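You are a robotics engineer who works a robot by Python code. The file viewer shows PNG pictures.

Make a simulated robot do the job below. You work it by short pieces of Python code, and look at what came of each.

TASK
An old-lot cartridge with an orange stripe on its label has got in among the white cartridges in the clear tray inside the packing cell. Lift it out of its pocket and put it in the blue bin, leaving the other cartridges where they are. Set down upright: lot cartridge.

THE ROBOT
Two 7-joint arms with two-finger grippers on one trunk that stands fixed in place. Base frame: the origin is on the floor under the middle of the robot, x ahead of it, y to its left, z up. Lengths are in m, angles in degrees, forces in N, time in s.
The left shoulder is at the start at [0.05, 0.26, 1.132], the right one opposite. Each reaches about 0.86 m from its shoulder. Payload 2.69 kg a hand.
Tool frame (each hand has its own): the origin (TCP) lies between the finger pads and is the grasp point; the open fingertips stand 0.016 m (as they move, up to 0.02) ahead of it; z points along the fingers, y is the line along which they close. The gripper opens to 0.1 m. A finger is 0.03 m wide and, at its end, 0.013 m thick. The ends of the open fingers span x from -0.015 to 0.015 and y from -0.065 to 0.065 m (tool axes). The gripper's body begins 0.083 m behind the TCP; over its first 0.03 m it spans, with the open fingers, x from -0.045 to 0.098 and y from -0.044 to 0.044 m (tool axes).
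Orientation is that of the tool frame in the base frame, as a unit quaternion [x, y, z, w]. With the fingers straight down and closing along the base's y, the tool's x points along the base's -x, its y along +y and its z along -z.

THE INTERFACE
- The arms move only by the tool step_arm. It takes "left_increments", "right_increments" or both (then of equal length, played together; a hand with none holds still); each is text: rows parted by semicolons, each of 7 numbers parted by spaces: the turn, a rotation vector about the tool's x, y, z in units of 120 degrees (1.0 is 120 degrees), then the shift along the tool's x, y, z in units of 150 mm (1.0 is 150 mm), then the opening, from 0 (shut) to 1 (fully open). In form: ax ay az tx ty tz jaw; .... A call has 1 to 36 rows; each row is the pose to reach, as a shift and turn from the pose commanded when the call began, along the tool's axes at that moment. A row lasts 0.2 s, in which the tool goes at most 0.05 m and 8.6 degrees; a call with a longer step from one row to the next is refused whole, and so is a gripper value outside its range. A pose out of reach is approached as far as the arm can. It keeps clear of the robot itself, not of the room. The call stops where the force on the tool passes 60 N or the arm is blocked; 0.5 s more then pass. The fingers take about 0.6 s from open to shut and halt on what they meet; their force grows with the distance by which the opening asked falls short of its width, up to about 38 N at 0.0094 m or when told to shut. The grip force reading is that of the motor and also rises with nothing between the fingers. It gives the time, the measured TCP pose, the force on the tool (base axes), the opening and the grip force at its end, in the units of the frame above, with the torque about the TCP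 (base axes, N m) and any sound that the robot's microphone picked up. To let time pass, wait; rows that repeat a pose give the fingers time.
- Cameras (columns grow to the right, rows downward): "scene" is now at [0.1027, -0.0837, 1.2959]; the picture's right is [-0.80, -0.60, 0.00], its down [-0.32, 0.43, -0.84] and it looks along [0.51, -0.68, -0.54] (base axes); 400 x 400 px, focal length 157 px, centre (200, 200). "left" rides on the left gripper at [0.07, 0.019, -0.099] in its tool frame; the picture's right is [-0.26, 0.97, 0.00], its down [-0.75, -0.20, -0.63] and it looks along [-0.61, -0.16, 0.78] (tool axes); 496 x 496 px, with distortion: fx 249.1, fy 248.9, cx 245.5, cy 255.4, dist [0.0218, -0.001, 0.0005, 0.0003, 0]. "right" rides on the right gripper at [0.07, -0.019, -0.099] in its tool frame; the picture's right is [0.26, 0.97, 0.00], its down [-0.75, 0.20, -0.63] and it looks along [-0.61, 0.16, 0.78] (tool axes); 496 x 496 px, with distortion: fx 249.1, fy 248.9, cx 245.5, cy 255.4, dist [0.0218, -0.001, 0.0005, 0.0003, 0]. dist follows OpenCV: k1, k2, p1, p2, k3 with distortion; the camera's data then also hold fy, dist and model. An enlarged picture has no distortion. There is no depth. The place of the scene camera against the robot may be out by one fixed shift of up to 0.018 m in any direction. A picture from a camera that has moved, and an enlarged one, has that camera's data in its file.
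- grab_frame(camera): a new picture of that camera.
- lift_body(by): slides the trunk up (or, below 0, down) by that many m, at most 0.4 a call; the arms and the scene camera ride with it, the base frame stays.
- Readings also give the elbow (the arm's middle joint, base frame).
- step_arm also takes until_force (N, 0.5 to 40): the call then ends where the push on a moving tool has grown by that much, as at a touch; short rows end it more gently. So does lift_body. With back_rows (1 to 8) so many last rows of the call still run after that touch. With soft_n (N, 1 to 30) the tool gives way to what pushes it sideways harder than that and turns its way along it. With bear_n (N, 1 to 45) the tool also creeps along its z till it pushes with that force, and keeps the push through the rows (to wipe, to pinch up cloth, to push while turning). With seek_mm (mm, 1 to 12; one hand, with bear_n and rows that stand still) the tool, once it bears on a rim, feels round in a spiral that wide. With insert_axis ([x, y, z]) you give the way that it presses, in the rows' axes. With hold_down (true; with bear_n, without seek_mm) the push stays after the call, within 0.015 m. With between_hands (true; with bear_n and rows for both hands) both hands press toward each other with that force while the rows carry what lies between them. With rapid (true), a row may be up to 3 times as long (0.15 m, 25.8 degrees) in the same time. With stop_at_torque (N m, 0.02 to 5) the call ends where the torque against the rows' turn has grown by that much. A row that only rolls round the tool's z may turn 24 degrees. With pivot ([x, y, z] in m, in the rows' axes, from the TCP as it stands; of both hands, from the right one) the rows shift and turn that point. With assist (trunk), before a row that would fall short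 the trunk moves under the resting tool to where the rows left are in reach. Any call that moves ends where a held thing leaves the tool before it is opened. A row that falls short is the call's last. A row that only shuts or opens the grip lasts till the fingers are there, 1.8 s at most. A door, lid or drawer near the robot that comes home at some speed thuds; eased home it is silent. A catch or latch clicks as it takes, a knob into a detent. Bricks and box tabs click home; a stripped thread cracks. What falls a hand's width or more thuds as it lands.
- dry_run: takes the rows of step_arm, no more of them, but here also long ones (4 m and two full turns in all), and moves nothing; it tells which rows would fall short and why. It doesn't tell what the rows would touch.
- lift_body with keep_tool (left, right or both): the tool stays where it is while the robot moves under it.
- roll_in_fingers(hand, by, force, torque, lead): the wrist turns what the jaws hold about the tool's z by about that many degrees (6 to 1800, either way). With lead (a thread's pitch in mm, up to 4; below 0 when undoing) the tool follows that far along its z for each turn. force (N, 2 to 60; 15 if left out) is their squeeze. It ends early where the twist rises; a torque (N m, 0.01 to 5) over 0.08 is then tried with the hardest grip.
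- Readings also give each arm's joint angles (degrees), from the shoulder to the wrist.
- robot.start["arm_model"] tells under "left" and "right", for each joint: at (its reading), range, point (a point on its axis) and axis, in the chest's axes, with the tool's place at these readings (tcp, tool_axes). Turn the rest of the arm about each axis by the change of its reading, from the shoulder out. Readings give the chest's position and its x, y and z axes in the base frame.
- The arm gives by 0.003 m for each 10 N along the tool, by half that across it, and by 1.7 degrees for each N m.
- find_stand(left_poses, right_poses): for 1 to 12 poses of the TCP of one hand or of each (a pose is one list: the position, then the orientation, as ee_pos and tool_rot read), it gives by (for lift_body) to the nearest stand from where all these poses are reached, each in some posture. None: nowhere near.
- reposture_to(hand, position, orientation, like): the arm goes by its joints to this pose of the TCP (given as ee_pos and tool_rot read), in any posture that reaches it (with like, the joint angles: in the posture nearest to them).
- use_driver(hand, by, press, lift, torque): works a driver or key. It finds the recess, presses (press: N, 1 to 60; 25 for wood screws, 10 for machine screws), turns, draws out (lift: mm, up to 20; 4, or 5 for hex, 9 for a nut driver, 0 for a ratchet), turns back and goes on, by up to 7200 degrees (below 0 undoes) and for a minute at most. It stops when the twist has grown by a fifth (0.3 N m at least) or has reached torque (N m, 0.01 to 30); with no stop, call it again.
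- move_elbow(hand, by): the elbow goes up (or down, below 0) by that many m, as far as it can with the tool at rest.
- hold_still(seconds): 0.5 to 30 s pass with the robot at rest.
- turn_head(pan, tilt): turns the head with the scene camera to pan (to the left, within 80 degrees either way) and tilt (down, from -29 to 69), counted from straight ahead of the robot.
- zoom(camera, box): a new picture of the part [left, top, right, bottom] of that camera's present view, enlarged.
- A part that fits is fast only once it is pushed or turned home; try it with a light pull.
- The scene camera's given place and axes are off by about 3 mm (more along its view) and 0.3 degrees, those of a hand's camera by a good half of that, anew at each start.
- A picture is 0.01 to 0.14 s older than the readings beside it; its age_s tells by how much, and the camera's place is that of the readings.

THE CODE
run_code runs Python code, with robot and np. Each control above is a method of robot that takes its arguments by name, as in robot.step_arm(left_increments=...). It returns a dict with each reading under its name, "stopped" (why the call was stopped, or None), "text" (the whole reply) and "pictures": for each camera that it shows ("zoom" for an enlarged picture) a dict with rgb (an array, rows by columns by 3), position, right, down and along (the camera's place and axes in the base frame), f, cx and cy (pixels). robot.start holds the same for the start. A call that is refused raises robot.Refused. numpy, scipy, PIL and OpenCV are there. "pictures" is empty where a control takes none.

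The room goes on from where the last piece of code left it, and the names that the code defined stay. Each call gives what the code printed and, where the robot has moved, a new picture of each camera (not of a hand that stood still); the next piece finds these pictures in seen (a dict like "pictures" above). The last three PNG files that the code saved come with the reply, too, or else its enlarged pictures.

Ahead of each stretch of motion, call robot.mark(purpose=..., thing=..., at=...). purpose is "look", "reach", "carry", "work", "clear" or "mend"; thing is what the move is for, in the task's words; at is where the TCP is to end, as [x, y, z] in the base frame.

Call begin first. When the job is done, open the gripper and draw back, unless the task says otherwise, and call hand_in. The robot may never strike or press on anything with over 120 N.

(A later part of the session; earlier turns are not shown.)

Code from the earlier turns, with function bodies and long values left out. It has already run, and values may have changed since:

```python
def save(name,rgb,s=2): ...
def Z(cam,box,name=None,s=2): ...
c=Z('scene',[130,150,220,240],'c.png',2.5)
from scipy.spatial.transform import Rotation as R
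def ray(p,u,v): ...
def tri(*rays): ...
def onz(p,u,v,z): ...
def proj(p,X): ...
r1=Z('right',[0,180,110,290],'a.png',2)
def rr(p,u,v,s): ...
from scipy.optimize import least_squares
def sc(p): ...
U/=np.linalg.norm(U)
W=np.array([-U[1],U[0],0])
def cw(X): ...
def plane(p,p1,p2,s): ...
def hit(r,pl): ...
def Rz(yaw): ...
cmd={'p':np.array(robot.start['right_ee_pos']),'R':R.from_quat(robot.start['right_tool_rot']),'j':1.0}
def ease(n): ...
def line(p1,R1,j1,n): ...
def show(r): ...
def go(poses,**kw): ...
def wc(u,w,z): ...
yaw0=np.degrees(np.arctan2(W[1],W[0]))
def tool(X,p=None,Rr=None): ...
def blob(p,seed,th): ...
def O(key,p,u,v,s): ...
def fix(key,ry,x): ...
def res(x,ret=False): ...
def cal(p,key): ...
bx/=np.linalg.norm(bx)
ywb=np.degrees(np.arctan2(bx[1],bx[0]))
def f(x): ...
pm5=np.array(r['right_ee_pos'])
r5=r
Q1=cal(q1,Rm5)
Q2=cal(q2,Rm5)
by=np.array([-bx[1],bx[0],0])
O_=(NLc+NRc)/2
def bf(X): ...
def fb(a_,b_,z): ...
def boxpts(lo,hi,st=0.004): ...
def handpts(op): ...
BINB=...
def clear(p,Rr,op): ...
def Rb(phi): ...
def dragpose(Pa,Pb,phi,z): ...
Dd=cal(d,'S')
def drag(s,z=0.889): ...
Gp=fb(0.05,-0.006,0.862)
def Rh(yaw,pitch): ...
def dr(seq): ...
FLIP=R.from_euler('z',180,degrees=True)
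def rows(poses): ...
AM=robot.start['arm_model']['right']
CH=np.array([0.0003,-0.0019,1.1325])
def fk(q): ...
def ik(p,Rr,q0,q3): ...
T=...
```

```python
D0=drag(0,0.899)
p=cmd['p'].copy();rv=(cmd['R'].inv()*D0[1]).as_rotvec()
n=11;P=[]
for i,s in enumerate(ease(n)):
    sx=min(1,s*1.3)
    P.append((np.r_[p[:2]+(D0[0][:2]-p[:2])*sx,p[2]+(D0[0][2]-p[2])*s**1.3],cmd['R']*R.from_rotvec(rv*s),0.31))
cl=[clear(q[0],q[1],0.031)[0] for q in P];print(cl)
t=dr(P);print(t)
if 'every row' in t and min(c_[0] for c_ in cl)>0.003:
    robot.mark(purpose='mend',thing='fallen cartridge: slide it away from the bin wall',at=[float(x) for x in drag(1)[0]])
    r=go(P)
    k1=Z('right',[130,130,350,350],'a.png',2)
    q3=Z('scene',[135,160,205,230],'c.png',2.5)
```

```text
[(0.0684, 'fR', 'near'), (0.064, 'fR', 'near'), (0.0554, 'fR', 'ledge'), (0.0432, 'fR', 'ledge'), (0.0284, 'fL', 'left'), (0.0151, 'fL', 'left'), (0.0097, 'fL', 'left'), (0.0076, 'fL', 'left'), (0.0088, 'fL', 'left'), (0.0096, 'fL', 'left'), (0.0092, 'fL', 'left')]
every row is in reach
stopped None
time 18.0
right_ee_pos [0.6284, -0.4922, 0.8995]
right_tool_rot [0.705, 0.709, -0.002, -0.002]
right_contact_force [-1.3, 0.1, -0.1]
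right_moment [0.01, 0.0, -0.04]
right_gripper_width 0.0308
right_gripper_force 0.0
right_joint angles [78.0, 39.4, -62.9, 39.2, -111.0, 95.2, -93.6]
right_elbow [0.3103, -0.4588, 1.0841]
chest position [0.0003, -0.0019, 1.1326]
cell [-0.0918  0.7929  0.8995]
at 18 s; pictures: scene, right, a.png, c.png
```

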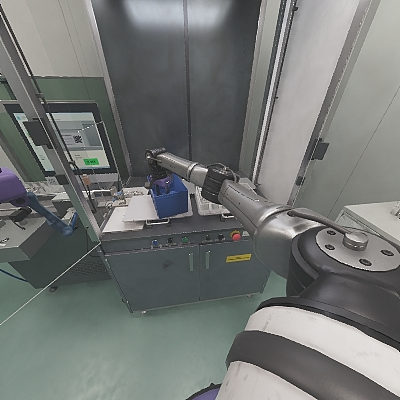

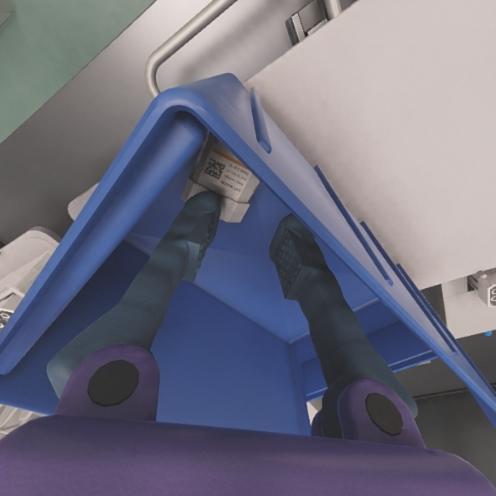

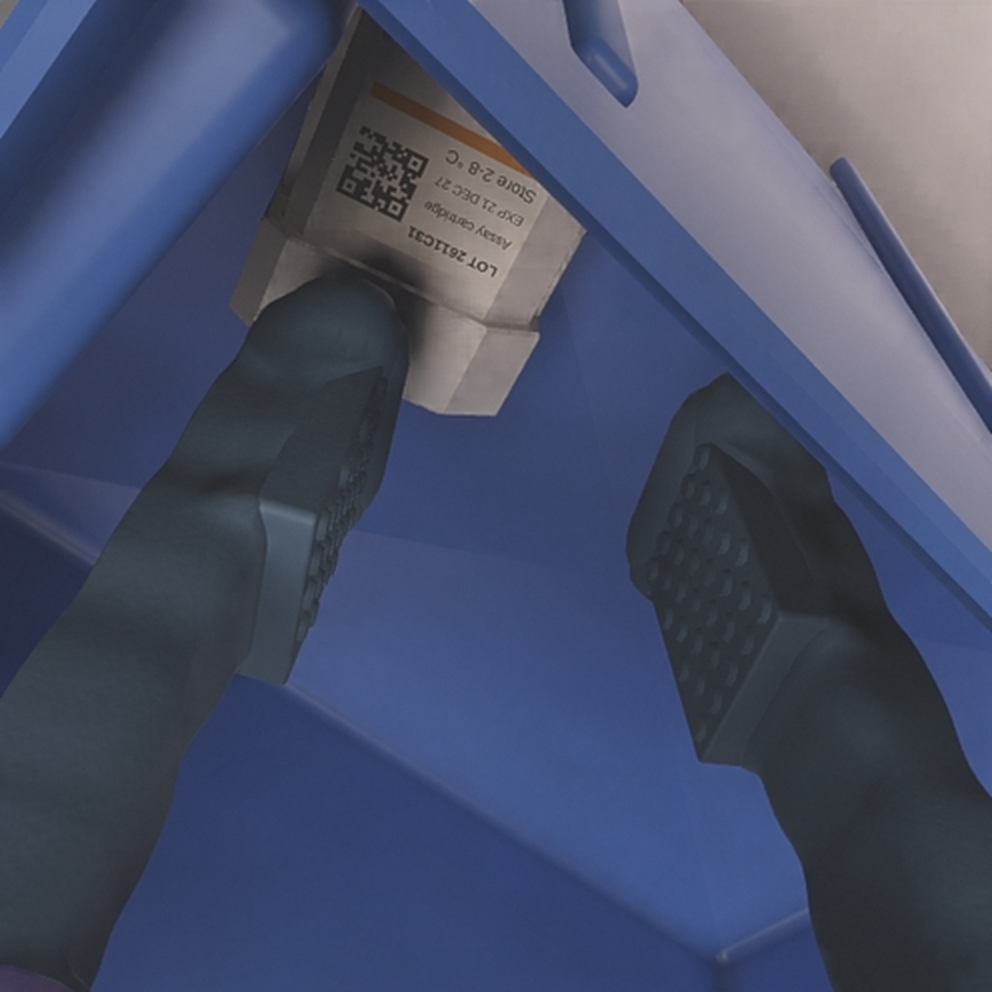

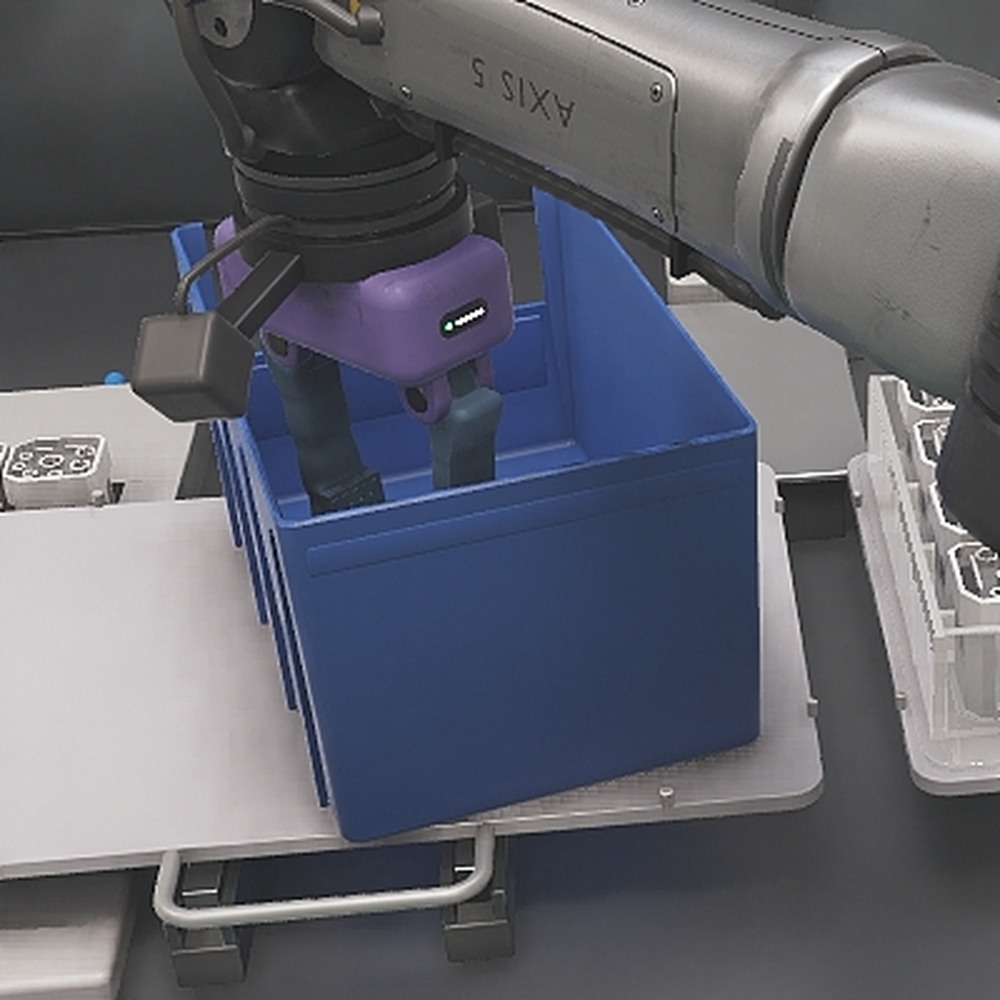

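```python
pm6=np.array(r['right_ee_pos']);Rm6=R.from_quat(r['right_tool_rot']);K1=cal(k1,Rm6)
LY={}
for n,qa,qb in [('topFL',(261,664),(439,415)),('topLF',(261,728),(497,415)),('colLF',(405,709),(541,333)),('colL',(411,642),(486,327)),('qr1',(500,360),(348,185)),('qr2',(499,433),(399,208)),('qr3',(566,423),(417,164))]:
    X,er=tri(rr(Q1,*qa,2),rr(K1,*qb,2));LY[n]=X;print(n,bf(X),er)
print('tip',bf(pm6+Rm6.apply([0,-0.0219,0.0195])))
```

```text
topFL [0.0494 0.0192 0.868 ] [0.0007, 0.0007]
topLF [0.0575 0.0216 0.8612] [0.001, 0.001]
colLF [0.0532 0.0349 0.8605] [0.0008, 0.0008]
colL [0.0454 0.0326 0.8664] [0.0007, 0.0007]
qr1 [0.0212 0.0338 0.8646] [0.0007, 0.0007]
qr2 [0.0273 0.0357 0.8637] [0.0009, 0.0009]
qr3 [0.0254 0.0413 0.8636] [0.0009, 0.0009]
tip [0.0332 0.0219 0.8801]
at 18 s; pictures: none, as the robot has not moved
```

```python
p=cmd['p'].copy()
r=go([(p+bx*0.001+[0,0,dz],cmd['R'],0.31) for dz in (-0.004,-0.008,-0.010,-0.0115,-0.013,-0.0145,-0.016)],until_force=2.5)
if r['stopped'] and 0.883<r['right_ee_pos'][2]<0.891:
    zc=cmd['p'][2];off=cmd['p']-drag(0,zc)[0]
    P=[]
    for s in ease(12):
        q=drag(s,zc);P.append((q[0]+off*(1-s),q[1],0.31))
    r=go(P,bear_n=3)
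    cmd['p']=np.array(r['right_ee_pos']);print(r['text'][-300:])
k1=Z('right',[130,130,350,350],'a.png',2)
q3=Z('scene',[135,160,205,230],'c.png',2.5)
```

```text
stopped stopped in row 5 (right hand): the force on the tool changed by as much as was asked; the commanded pose now lies on the row's line, as far along as the tool got
time 19.5
right_ee_pos [0.6321, -0.4926, 0.8894]
right_tool_rot [0.705, 0.71, -0.003, -0.002]
right_contact_force [0.0, 0.1, 0.0]
right_moment [-0.04, 0.03, 0.04]
right_gripper_width 0.0308
right_gripper_force 0.1
right_joint angles [77.5, 38.6, -63.1, 37.4, -111.0, 93.9, -94.5]
right_elbow [0.3169, -0.4525, 1.0839]
chest position [0.0003, -0.0019, 1.1326]
cell [-0.0941  0.7958  0.8894]
stopped None
time 22.1
right_ee_pos [0.6185, -0.5116, 0.8898]
right_tool_rot [0.28, 0.96, -0.001, 0.001]
right_contact_force [0.5, 0.3, 4.3]
right_moment [-0.02, 0.05, -0.02]
right_gripper_width 0.0308
right_gripper_force 0.0
right_joint angles [77.5, 42.6, -66.3, 40.8, -107.5, 92.7, -151.5]
right_elbow [0.3002, -0.4691, 1.0849]
chest position [-0.0001, -0.0015, 1.1326]
cell [-0.0711  0.7995  0.8898]
]
right_elbow: [0.3002, -0.4691, 1.0849]
right joints allow a turn about the tool's z of: [330.0, -20.0]
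trunk travel left (down, up): [-0.19, 0.133]
chest position: [-0.0001, -0.0015, 1.1326]
chest axes: [[1.0, 0.0, 0.0005], [0.0, 1.0, -0.0005], [-0.0005, 0.0005, 1.0]]
head pan, tilt: [-53.2, 32.4]
at 22 s; pictures: scene, right, a.png, c.png
```

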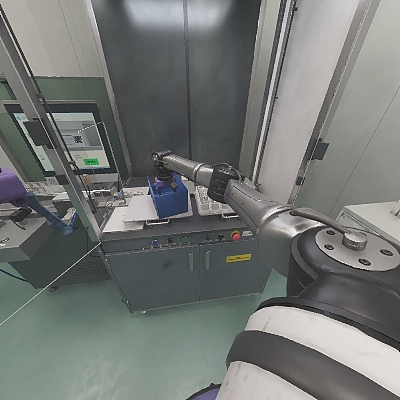

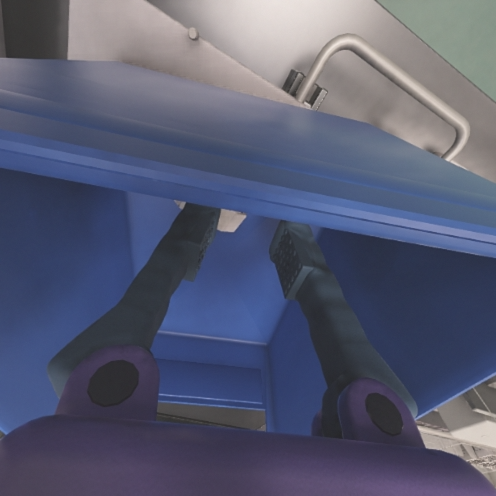

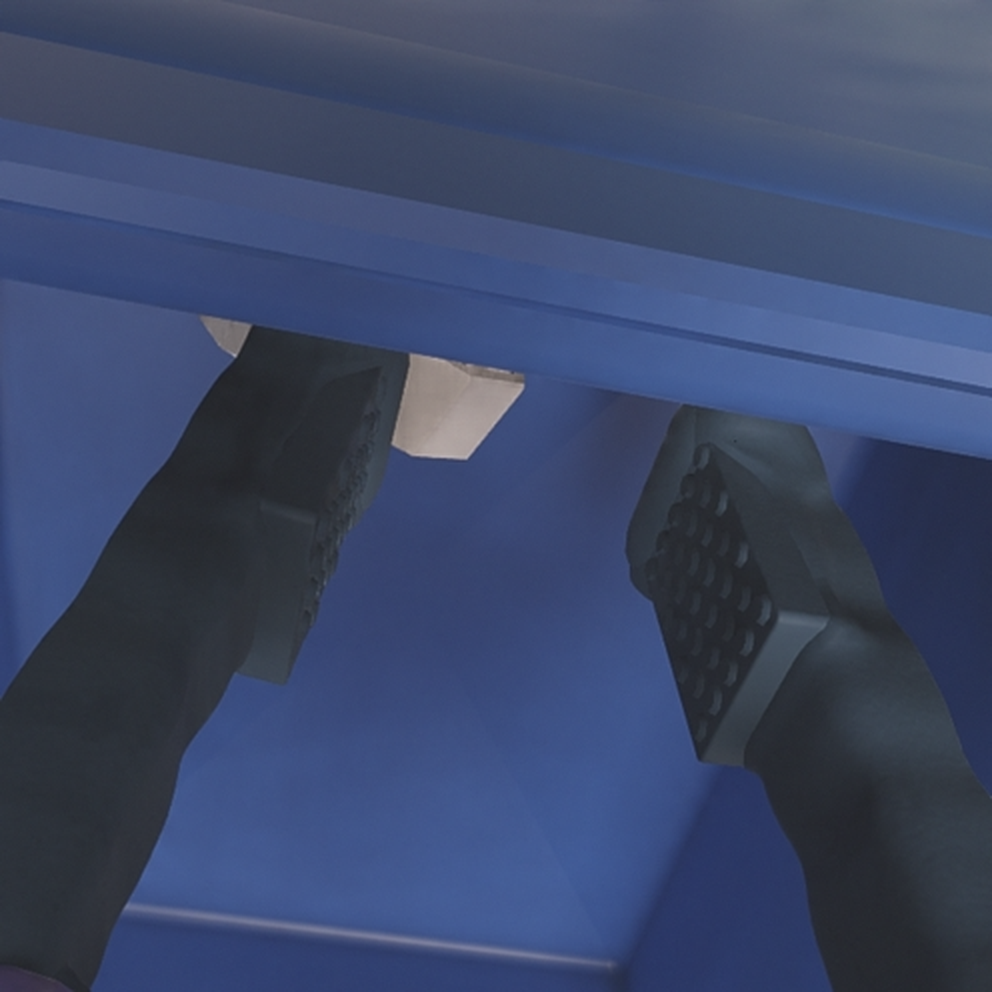

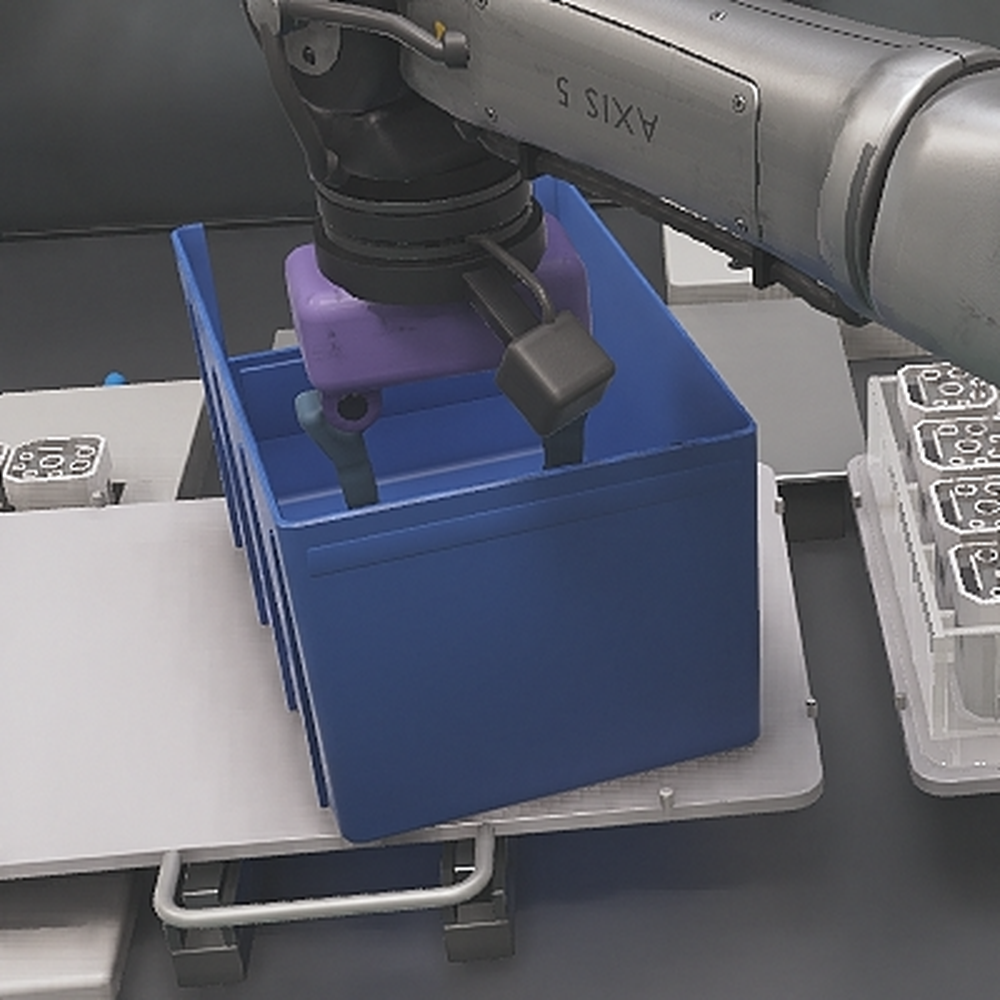

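```python
pm7=np.array(r['right_ee_pos']);Rm7=R.from_quat(r['right_tool_rot']);K1=cal(k1,Rm7)
c_={n:onz(K1,q[0]/2,q[1]/2,z) for n,q,z in [('topFL',(411,457),0.869),('topLF',(467,459),0.8625),('colLF',(524,383),0.862)]}
for n,X in c_.items(): print(n,bf(X))
ax=c_['topLF']-c_['colLF'];ax[2]=0;ax/=np.linalg.norm(ax);psi=-np.degrees(np.arctan2(ax@by,ax@bx));print(psi)
lf=np.array([-ax[1],ax[0],0]);Gp=c_['topLF']-lf*0.019-ax*0.011;Gp[2]=0.862;print(bf(Gp),clear(Gp,Rb(psi),0.056))
robot.mark(purpose='mend',thing='fallen cartridge: pick it up again',at=[float(x) for x in Gp])
p=cmd['p'].copy();e_=np.r_[Gp[:2],0.908];rv=(cmd['R'].inv()*Rb(psi)).as_rotvec()
P=[(np.r_[p[:2]+(e_-p)[:2]*s,p[2]+(e_[2]-p[2])*sz],cmd['R']*R.from_rotvec(rv*s),0.31+0.25*s) for s,sz in [(0,0.3),(0.08,0.7),(0.4,0.95),(0.8,1),(1,1)]]
r=go(P)
k1=Z('right',[130,130,350,350],'a.png',2)
```

```text
topFL [ 0.0607 -0.003   0.869 ]
topLF [0.0639 0.0045 0.8625]
colLF [0.0512 0.0096 0.862 ]
22.161914619616834
[ 0.0465 -0.009   0.862 ] [(0.0045, 'body', 'ledge'), (0.0121, 'fR', 'ledge')]
stopped None
time 23.5
right_ee_pos [0.6027, -0.5258, 0.9057]
right_tool_rot [0.436, 0.9, 0.001, -0.001]
right_contact_force [-0.1, -0.2, -0.3]
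right_moment [-0.03, 0.02, 0.02]
right_gripper_width 0.0554
right_gripper_force 0.0
right_joint angles [77.7, 46.5, -65.0, 45.3, -107.2, 95.3, -132.2]
right_elbow [0.2882, -0.4888, 1.0876]
chest position [0.0003, -0.0019, 1.1326]
cell [-0.0499  0.7983  0.9057]
at 24 s; pictures: scene, right, a.png
```

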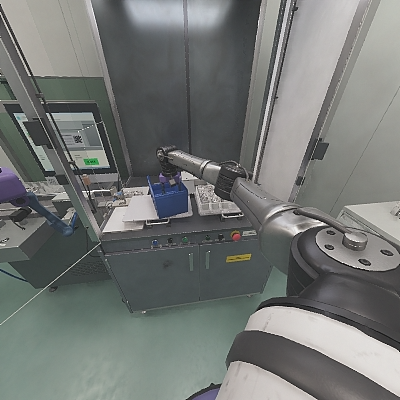

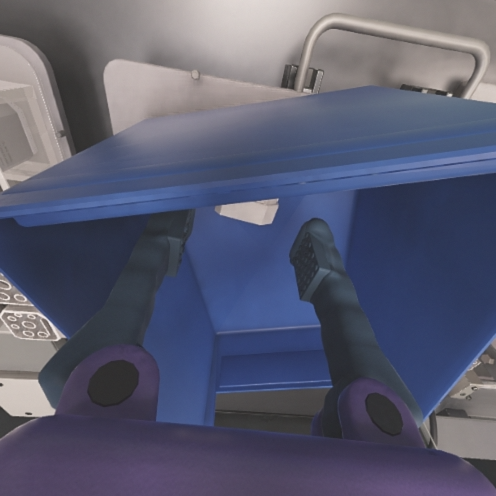

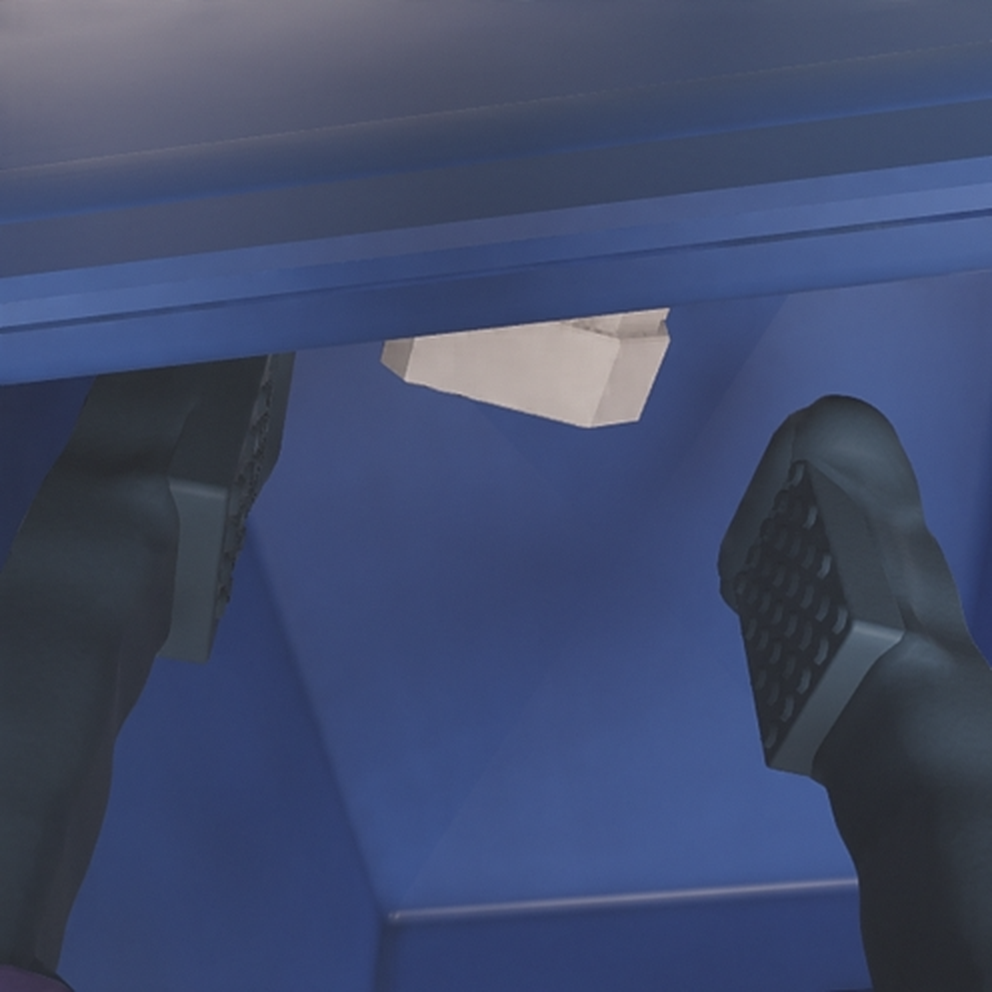

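```python
pm8=np.array(r['right_ee_pos']);Rm8=R.from_quat(r['right_tool_rot']);K1b=cal(k1,Rm8)
for n,q,z in [('topFR',(406,381),0.869),('topFL',(590,428),0.869),('topLF',(638,420),0.8625),('colLF',(670,336),0.862),('topRF',(381,362),0.865)]:
    X=onz(K1b,q[0]/2,q[1]/2,z);print(n,bf(X),tool(X,pm8,Rm8))
pl=plane(Q2,(150,130),(840,272),2)
for q in [(0,385),(992,270)]: print('ledge',bf(hit(rr(K1b,*q,2),pl)))
print(bf(pm8),bf(cmd['p']))
for a_ in (0.049,0.051):
  for ph in (18,21): print(a_,ph,clear(fb(a_,-0.0105,0.861),Rb(ph),0.056))
```

```text
topFR [ 0.0494 -0.0264  0.869 ] [-0.0093 -0.015   0.0367]
topFL [ 0.0601 -0.0019  0.869 ] [-0.01    0.0118  0.0367]
topLF [0.0636 0.0052 0.8625] [-0.0106  0.0197  0.0432]
colLF [0.0508 0.0105 0.862 ] [0.0033 0.0198 0.0437]
topRF [ 0.0482 -0.0301  0.865 ] [-0.0096 -0.0188  0.0407]
ledge [ 0.0045 -0.0363  0.9461]
ledge [0.0043 0.0221 0.9466]
[ 0.0465 -0.0091  0.9057] [ 0.0465 -0.009   0.908 ]
0.049 18 [(0.0094, 'body', 'ledge'), (0.0112, 'fR', 'right')]
0.049 21 [(0.0076, 'body', 'ledge'), (0.0115, 'fR', 'right')]
0.051 18 [(0.0112, 'fR', 'right'), (0.0114, 'body', 'ledge')]
0.051 21 [(0.0096, 'body', 'ledge'), (0.0115, 'fR', 'right')]
at 24 s; pictures: none, as the robot has not moved
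```

```python
Gp=fb(0.0495,-0.0098,0.862)
P=line(Gp,Rb(22.5),0.52,5)
r=go(P,until_force=6)
if not r['stopped']:
    r=go([(Gp,Rb(22.5),0.0)])
k1=Z('right',[130,130,350,350],'a.png',2)
q3=Z('scene',[135,160,205,230],'c.png',2.5)
```

```text
stopped None
time 25.8
right_ee_pos [0.6049, -0.5297, 0.8595]
right_tool_rot [0.439, 0.898, 0.0, -0.002]
right_contact_force [0.1, 0.2, 0.0]
right_moment [-0.03, -0.01, 0.0]
right_gripper_width 0.0528
right_gripper_force 0.0
right_joint angles [73.8, 45.0, -65.6, 42.0, -107.0, 90.2, -133.4]
right_elbow [0.2912, -0.4773, 1.0691]
chest position [0.0003, -0.0019, 1.1326]
cell [-0.0486  0.8026  0.8595]
stopped None
time 26.7
right_ee_pos [0.6049, -0.5297, 0.8594]
right_tool_rot [0.439, 0.898, 0.0, -0.002]
right_contact_force [-0.1, -0.9, -0.1]
right_moment [-0.01, 0.0, 0.02]
right_gripper_width 0.0386
right_gripper_force 37.4
right_joint angles [73.8, 45.0, -65.5, 42.0, -107.0, 90.2, -133.4]
right_elbow [0.2912, -0.4773, 1.0691]
chest position [0.0003, -0.0019, 1.1326]
cell [-0.0486  0.8026  0.8594]
at 27 s; pictures: scene, right, a.png, c.png
```

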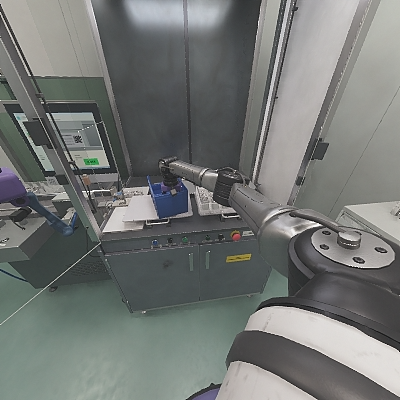

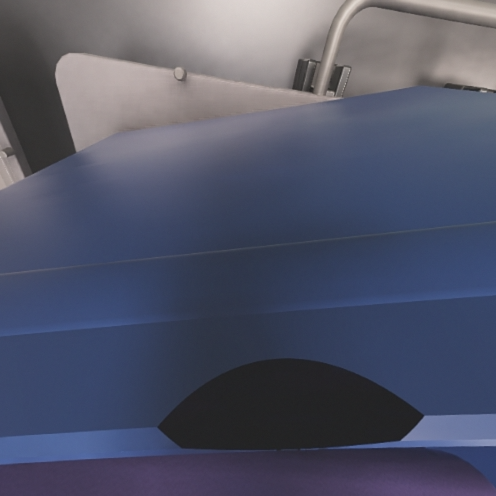

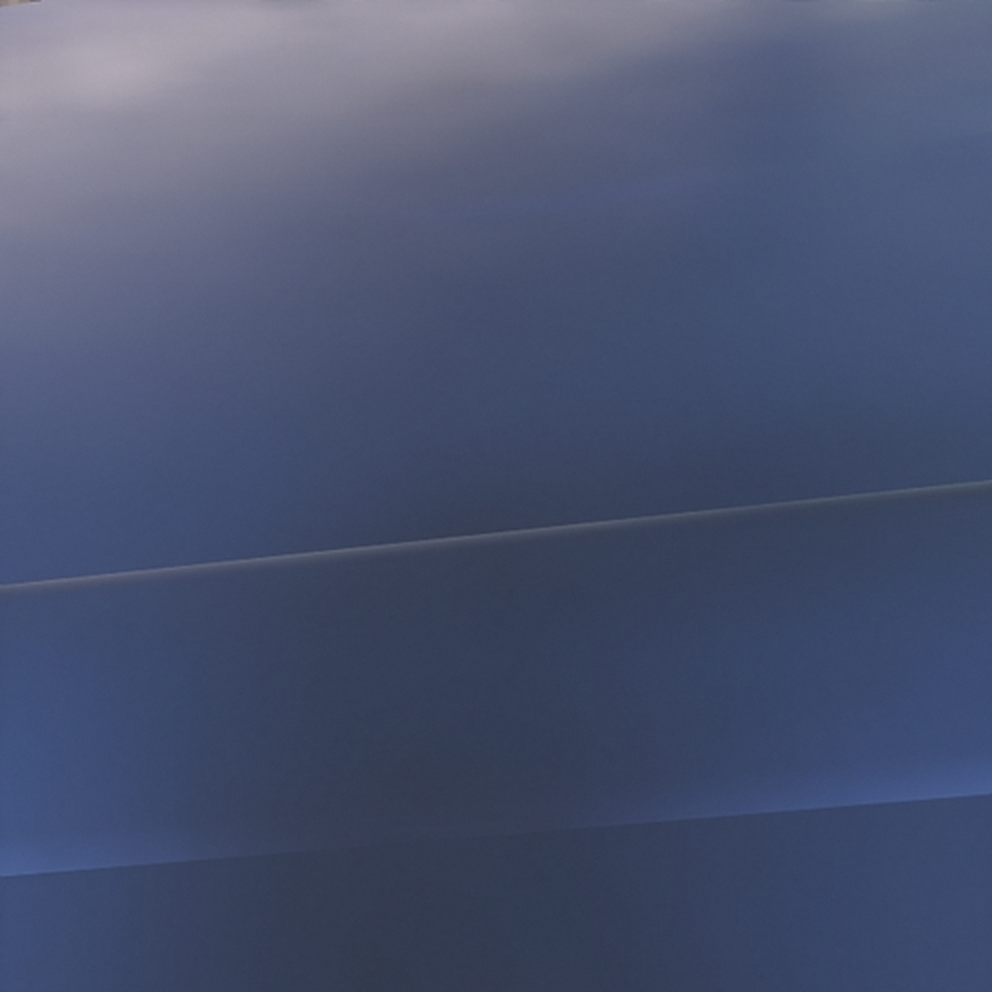

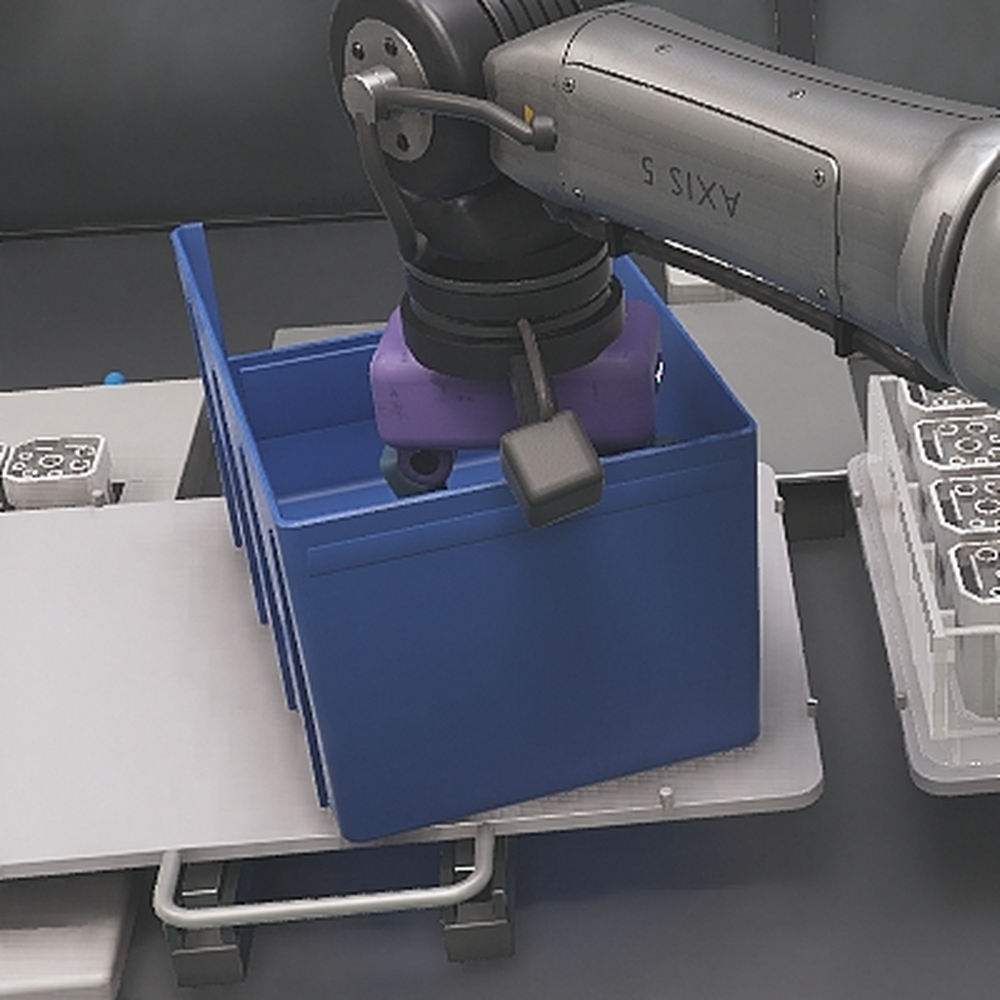

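```python
T=wc(0.085,0.71,0.824)
robot.mark(purpose='mend',thing='cartridge: stand it upright on the bench for a new grip',at=[float(x) for x in T])
P=[]
for s in ease(10):
    z=0.862+0.158*s;sa=min(1,s/0.3)
    P.append((fb(0.0495+0.0105*sa,-0.0098,z),Rh(ywb-22.5,12*max(0,(s-0.3)/0.7)),0.0))
print([clear(q[0],q[1],0.04)[0][0] for q in P])
t=dr(P);print(t)
if 'every row' in t:
    r=go(P)
    k1=Z('right',[130,60,370,300],'a.png',2)
    q3=Z('scene',[140,140,200,200],'c.png',2.5)
```

```text
[0.0082, 0.0127, 0.0164, 0.022, 0.023, 0.0228, 0.0299, 0.0427, 0.0528, 0.0566]
every row is in reach
stopped None
time 29.1
right_ee_pos [0.6167, -0.5339, 1.018]
right_tool_rot [0.436, 0.894, -0.045, 0.092]
right_contact_force [0.3, 0.1, -0.5]
right_moment [-0.02, 0.0, -0.02]
right_gripper_width 0.0386
right_gripper_force 37.1
right_joint angles [88.3, 48.9, -67.4, 53.8, -113.6, 99.5, -127.5]
right_elbow [0.2797, -0.4971, 1.1355]
chest position [0.0003, -0.0019, 1.1326]
cell [-0.0539  0.8139  1.018 ]
at 29 s; pictures: scene, right, a.png, c.png
```

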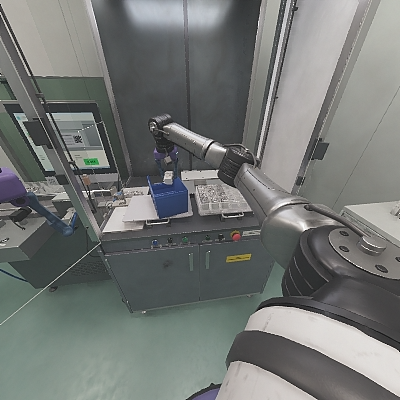

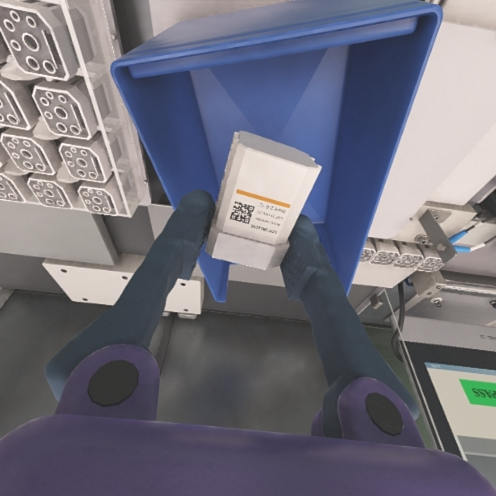

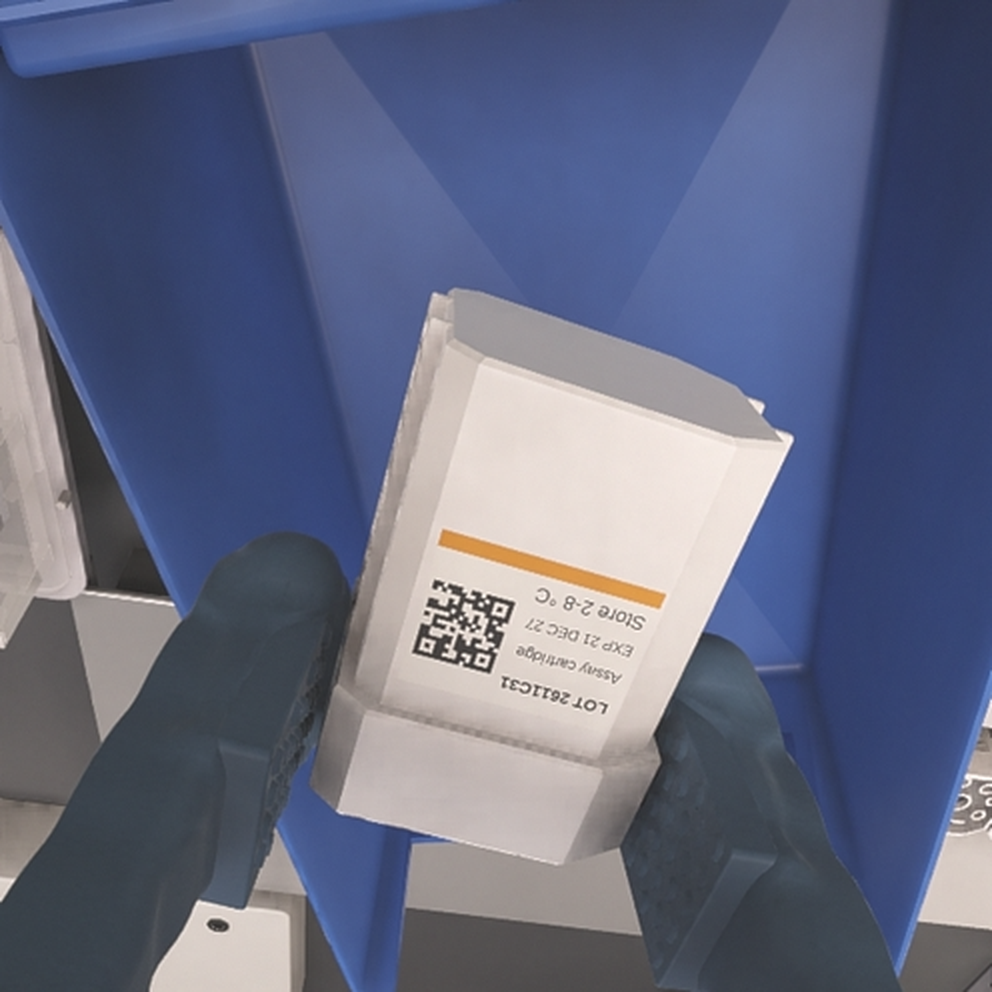

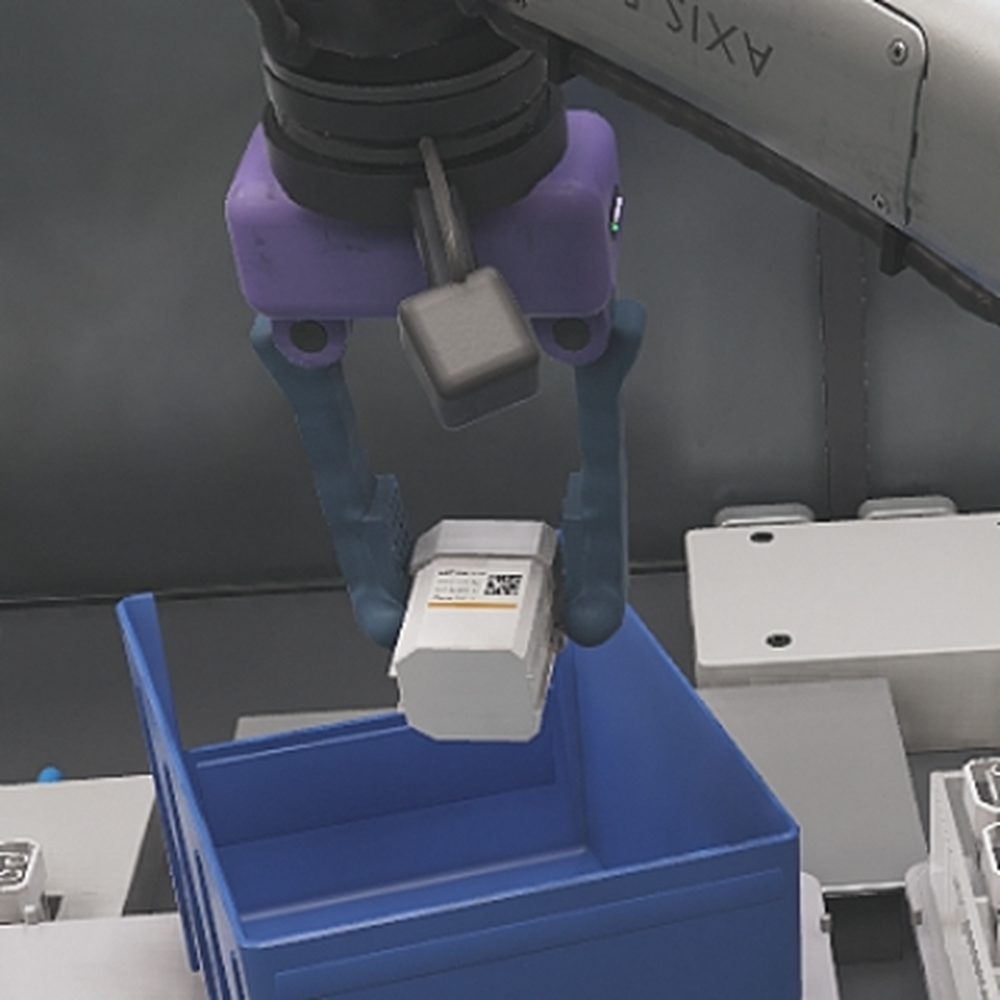

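```python
pm9=np.array(r['right_ee_pos']);Rm9=R.from_quat(r['right_tool_rot']);K1=cal(k1,Rm9)
# symmetric pairs -> place in tool frame
for n,qa,qb,wd in [('top',(338,812),(561,864),0.0268),('col',(369,710),(603,768),0.0268)]:
    for zz in np.arange(-0.016,0.0,0.002):
        pl=(pm9+Rm9.apply([0,0,zz]),Rm9.apply([0,0,1]));A_,B_=[tool(hit(rr(K1,*q,2),pl),pm9,Rm9) for q in (qa,qb)]
        if abs(np.linalg.norm(A_-B_)-wd)<0.0004: print(n,A_,B_)
Q3=cal(q3,'S')
for n,qa,qb in [('baseR',(484,357),(512,651)),('baseL',(735,440),(413,650)),('topR',(338,812),(543,521)),('topL',(561,864),(445,520))]:
    X,er=tri(rr(K1,*qa,2),rr(Q3,*qb,2.5));print(n,tool(X,pm9,Rm9),er)
R1c=cal(r1,'R0');Cc=cal(c,'S')
for q in [(410,0),(820,360),(840,410),(820,445),(600,575)]: print('trayplate',cw(onz(R1c,q[0]/2,q[1]/2,0.829)))
for q in [(825,645),(295,950)]: print('binplate',cw(onz(R1c,q[0]/2,q[1]/2,0.829)))
for q in [(500,176),(725,153),(752,130)]: print('binplate',cw(onz(Dd,q[0]/2.5,q[1]/2.5,0.829)))
for q in [(0,458),(1000,361)]: print('edge',cw(onz(Dd,q[0]/2.5,q[1]/2.5,0.78)))
s0=robot.start['pictures']
for n,qa,qb in [('lamp',(131,164),(207.6,238.5)),('estop',(60,71),(236.5,237)),('sel',(103,124),(221,238))]:
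    X,er=tri(ray(cal(s0['right'],'R0'),*qa),ray(cal(s0['scene'],'S'),*qb));print(n,cw(X),er)
```

```text
top [-0.0027 -0.0178 -0.01  ] [-0.0036  0.0086 -0.01  ]
top [-0.0044 -0.0178 -0.008 ] [-0.0053  0.0092 -0.008 ]
col [ 0.0103 -0.017  -0.008 ] [ 0.0095  0.0094 -0.008 ]
col [ 0.0089 -0.017  -0.006 ] [ 0.0081  0.01   -0.006 ]
baseR [ 0.0468 -0.0143 -0.0042] [0.0, 0.0]
baseL [ 0.0455  0.0106 -0.0037] [0.0004, 0.0004]
topR [-0.0023 -0.0177 -0.0104] [0.0001, 0.0001]
topL [-0.0037  0.0086 -0.0099] [0.0001, 0.0001]
trayplate [0.1569 0.7395 0.829 ]
trayplate [0.0827 0.7384 0.829 ]
trayplate [0.0743 0.7438 0.829 ]
trayplate [0.0712 0.7528 0.829 ]
trayplate [0.0727 0.8114 0.829 ]
binplate [0.041  0.7893 0.829 ]
binplate [0.0427 0.9544 0.829 ]
binplate [-0.0432  0.7374  0.829 ]
binplate [0.0312 0.7389 0.829 ]
binplate [0.0415 0.7501 0.829 ]
edge [-0.2022  0.6816  0.78  ]
edge [0.1143 0.6788 0.78  ]
lamp [0.1066 0.6853 0.7198] [0.0007, 0.0007]
estop [0.2475 0.669  0.7262] [0.0001, 0.0001]
sel [0.1722 0.674  0.7244] [0.0019, 0.0019]
at 29 s; pictures: none, as the robot has not moved
```

```python
from scipy.interpolate import CubicSpline,PchipInterpolator
axc=np.array([1,0.04,0.04]);axc/=np.linalg.norm(axc)
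CORR=R.from_rotvec(np.cross(axc,[1,0,0]))
CELLB=dict(bench=([-.4,.679,.3],[.5,1.2,.78]),btn=([-.17,.664,.70],[.28,.69,.75]),tplate=([.071,.738,.818],[.40,.97,.837]),bplate=([-.29,.738,.818],[.042,.97,.837]),tray=([.078,.757,.83],[.39,.95,.884]),th=([.178,.705,.78],[.29,.74,.83]),bh=([-.17,.705,.78],[-.06,.74,.83]))
def clear2(p,Rr,op,cart=None,skip=()):
    best=[];H_=handpts(op)
    if cart is not None: H_['cart']=cart
    for n,pts in H_.items():
        X=p+Rr.apply(pts)
        for Y,BB in ((np.stack([(X-O_)@bx,(X-O_)@by,X[:,2]],1),BINB),(np.stack([X@U,X@W,X[:,2]],1),CELLB)):
            for m,(lo,hi) in BB.items():
                if (n,m) in skip: continue
                best.append((round(float(np.linalg.norm(np.maximum(0,np.maximum(np.array(lo)-Y,Y-np.array(hi))),axis=1).min()),4),n,m))
    return min(best)
cart=boxpts([-.004,-.02,-.009],[.047,.019,.027]);cart=cart[np.abs(cart[:,1])+np.abs(cart[:,2]-0.009)<0.034]
c0=cw(cmd['p']);y0=ywb-22.5;yT=yaw0-30
kn=np.array([[*c0,y0,12],[0.01,0.745,1.045,y0-10,35],[0.07,0.705,1.0,yT+3,62],[0.084,0.699,0.92,yT,83],[0.085,0.699,0.845,yT,90]])
sp=PchipInterpolator([0,0.28,0.54,0.79,1],kn)
def trap(n):
    v=np.minimum(1,np.minimum((np.arange(n)+.5)/4,(n-np.arange(n)-.5)/5));return np.cumsum(v)/v.sum()
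P=[]
for s in trap(26):
    k=sp(s);P.append((wc(*k[:3]),Rh(k[3],k[4])*R.from_rotvec(CORR.as_rotvec()*s),0.0))
print([clear2(q[0],q[1],0.039,cart) for q in P[::2]+P[-1:]])
print(P[-1][1].apply(axc))
print(robot.dry_run(right_increments=rows(P+[(P[-1][0]+[0,0,-0.022],P[-1][1],0)]))['text'])
```

```text
[(0.0349, 'cart', 'near'), (0.0367, 'cart', 'near'), (0.0424, 'cart', 'near'), (0.0464, 'cart', 'near'), (0.0505, 'cart', 'near'), (0.0515, 'cart', 'near'), (0.0506, 'fL', 'near'), (0.0462, 'fL', 'near'), (0.0413, 'cart', 'tray'), (0.032, 'cart', 'tray'), (0.0128, 'cart', 'tplate'), (0.0097, 'cart', 'tplate'), (0.0088, 'cart', 'tplate'), (0.0088, 'cart', 'tplate')]
[ 0. -0. -1.]
every row is in reach
at 29 s; pictures: scene
```

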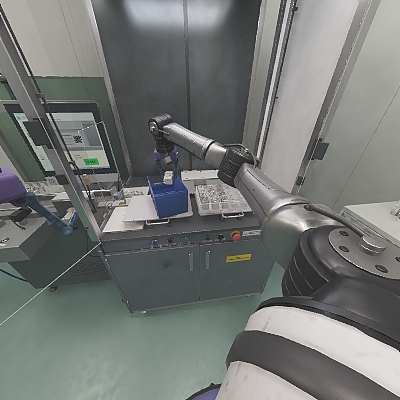

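```python
kn=np.array([[*c0,y0,12],[0.01,0.745,1.045,y0-10,35],[0.07,0.705,1.0,yT+3,62],[0.084,0.699,0.93,yT,82],[0.085,0.699,0.885,yT,90]])
sp=PchipInterpolator([0,0.30,0.58,0.83,1],kn)
P=[]
for s in trap(23):
    k=sp(s);P.append((wc(*k[:3]),Rh(k[3],k[4])*R.from_rotvec(CORR.as_rotvec()*s),0.0))
t=robot.dry_run(right_increments=rows(P+[(P[-1][0]+[0,0,dz],P[-1][1],0) for dz in (-0.02,-0.04,-0.062)]))['text'];print(t)
if 'every row' in t:
    r=go(P)
    k1=Z('right',[130,60,370,300],'a.png',2)
    q3=Z('scene',[165,175,245,255],'c.png',2.5)
```

```text
every row is in reach
stopped None
time 34.1
right_ee_pos [0.4365, -0.5532, 0.8836]
right_tool_rot [0.427, 0.584, -0.43, 0.54]
right_contact_force [0.2, 0.1, 0.4]
right_moment [0.01, 0.01, -0.02]
right_gripper_width 0.0386
right_gripper_force 37.6
right_joint angles [93.4, 55.6, -141.0, 106.4, -160.9, 114.8, -37.2]
right_elbow [0.2473, -0.525, 1.1286]
chest position [-0.0009, -0.0008, 1.1325]
cell [0.0865 0.6993 0.8836]
at 34 s; pictures: scene, right, a.png, c.png
```

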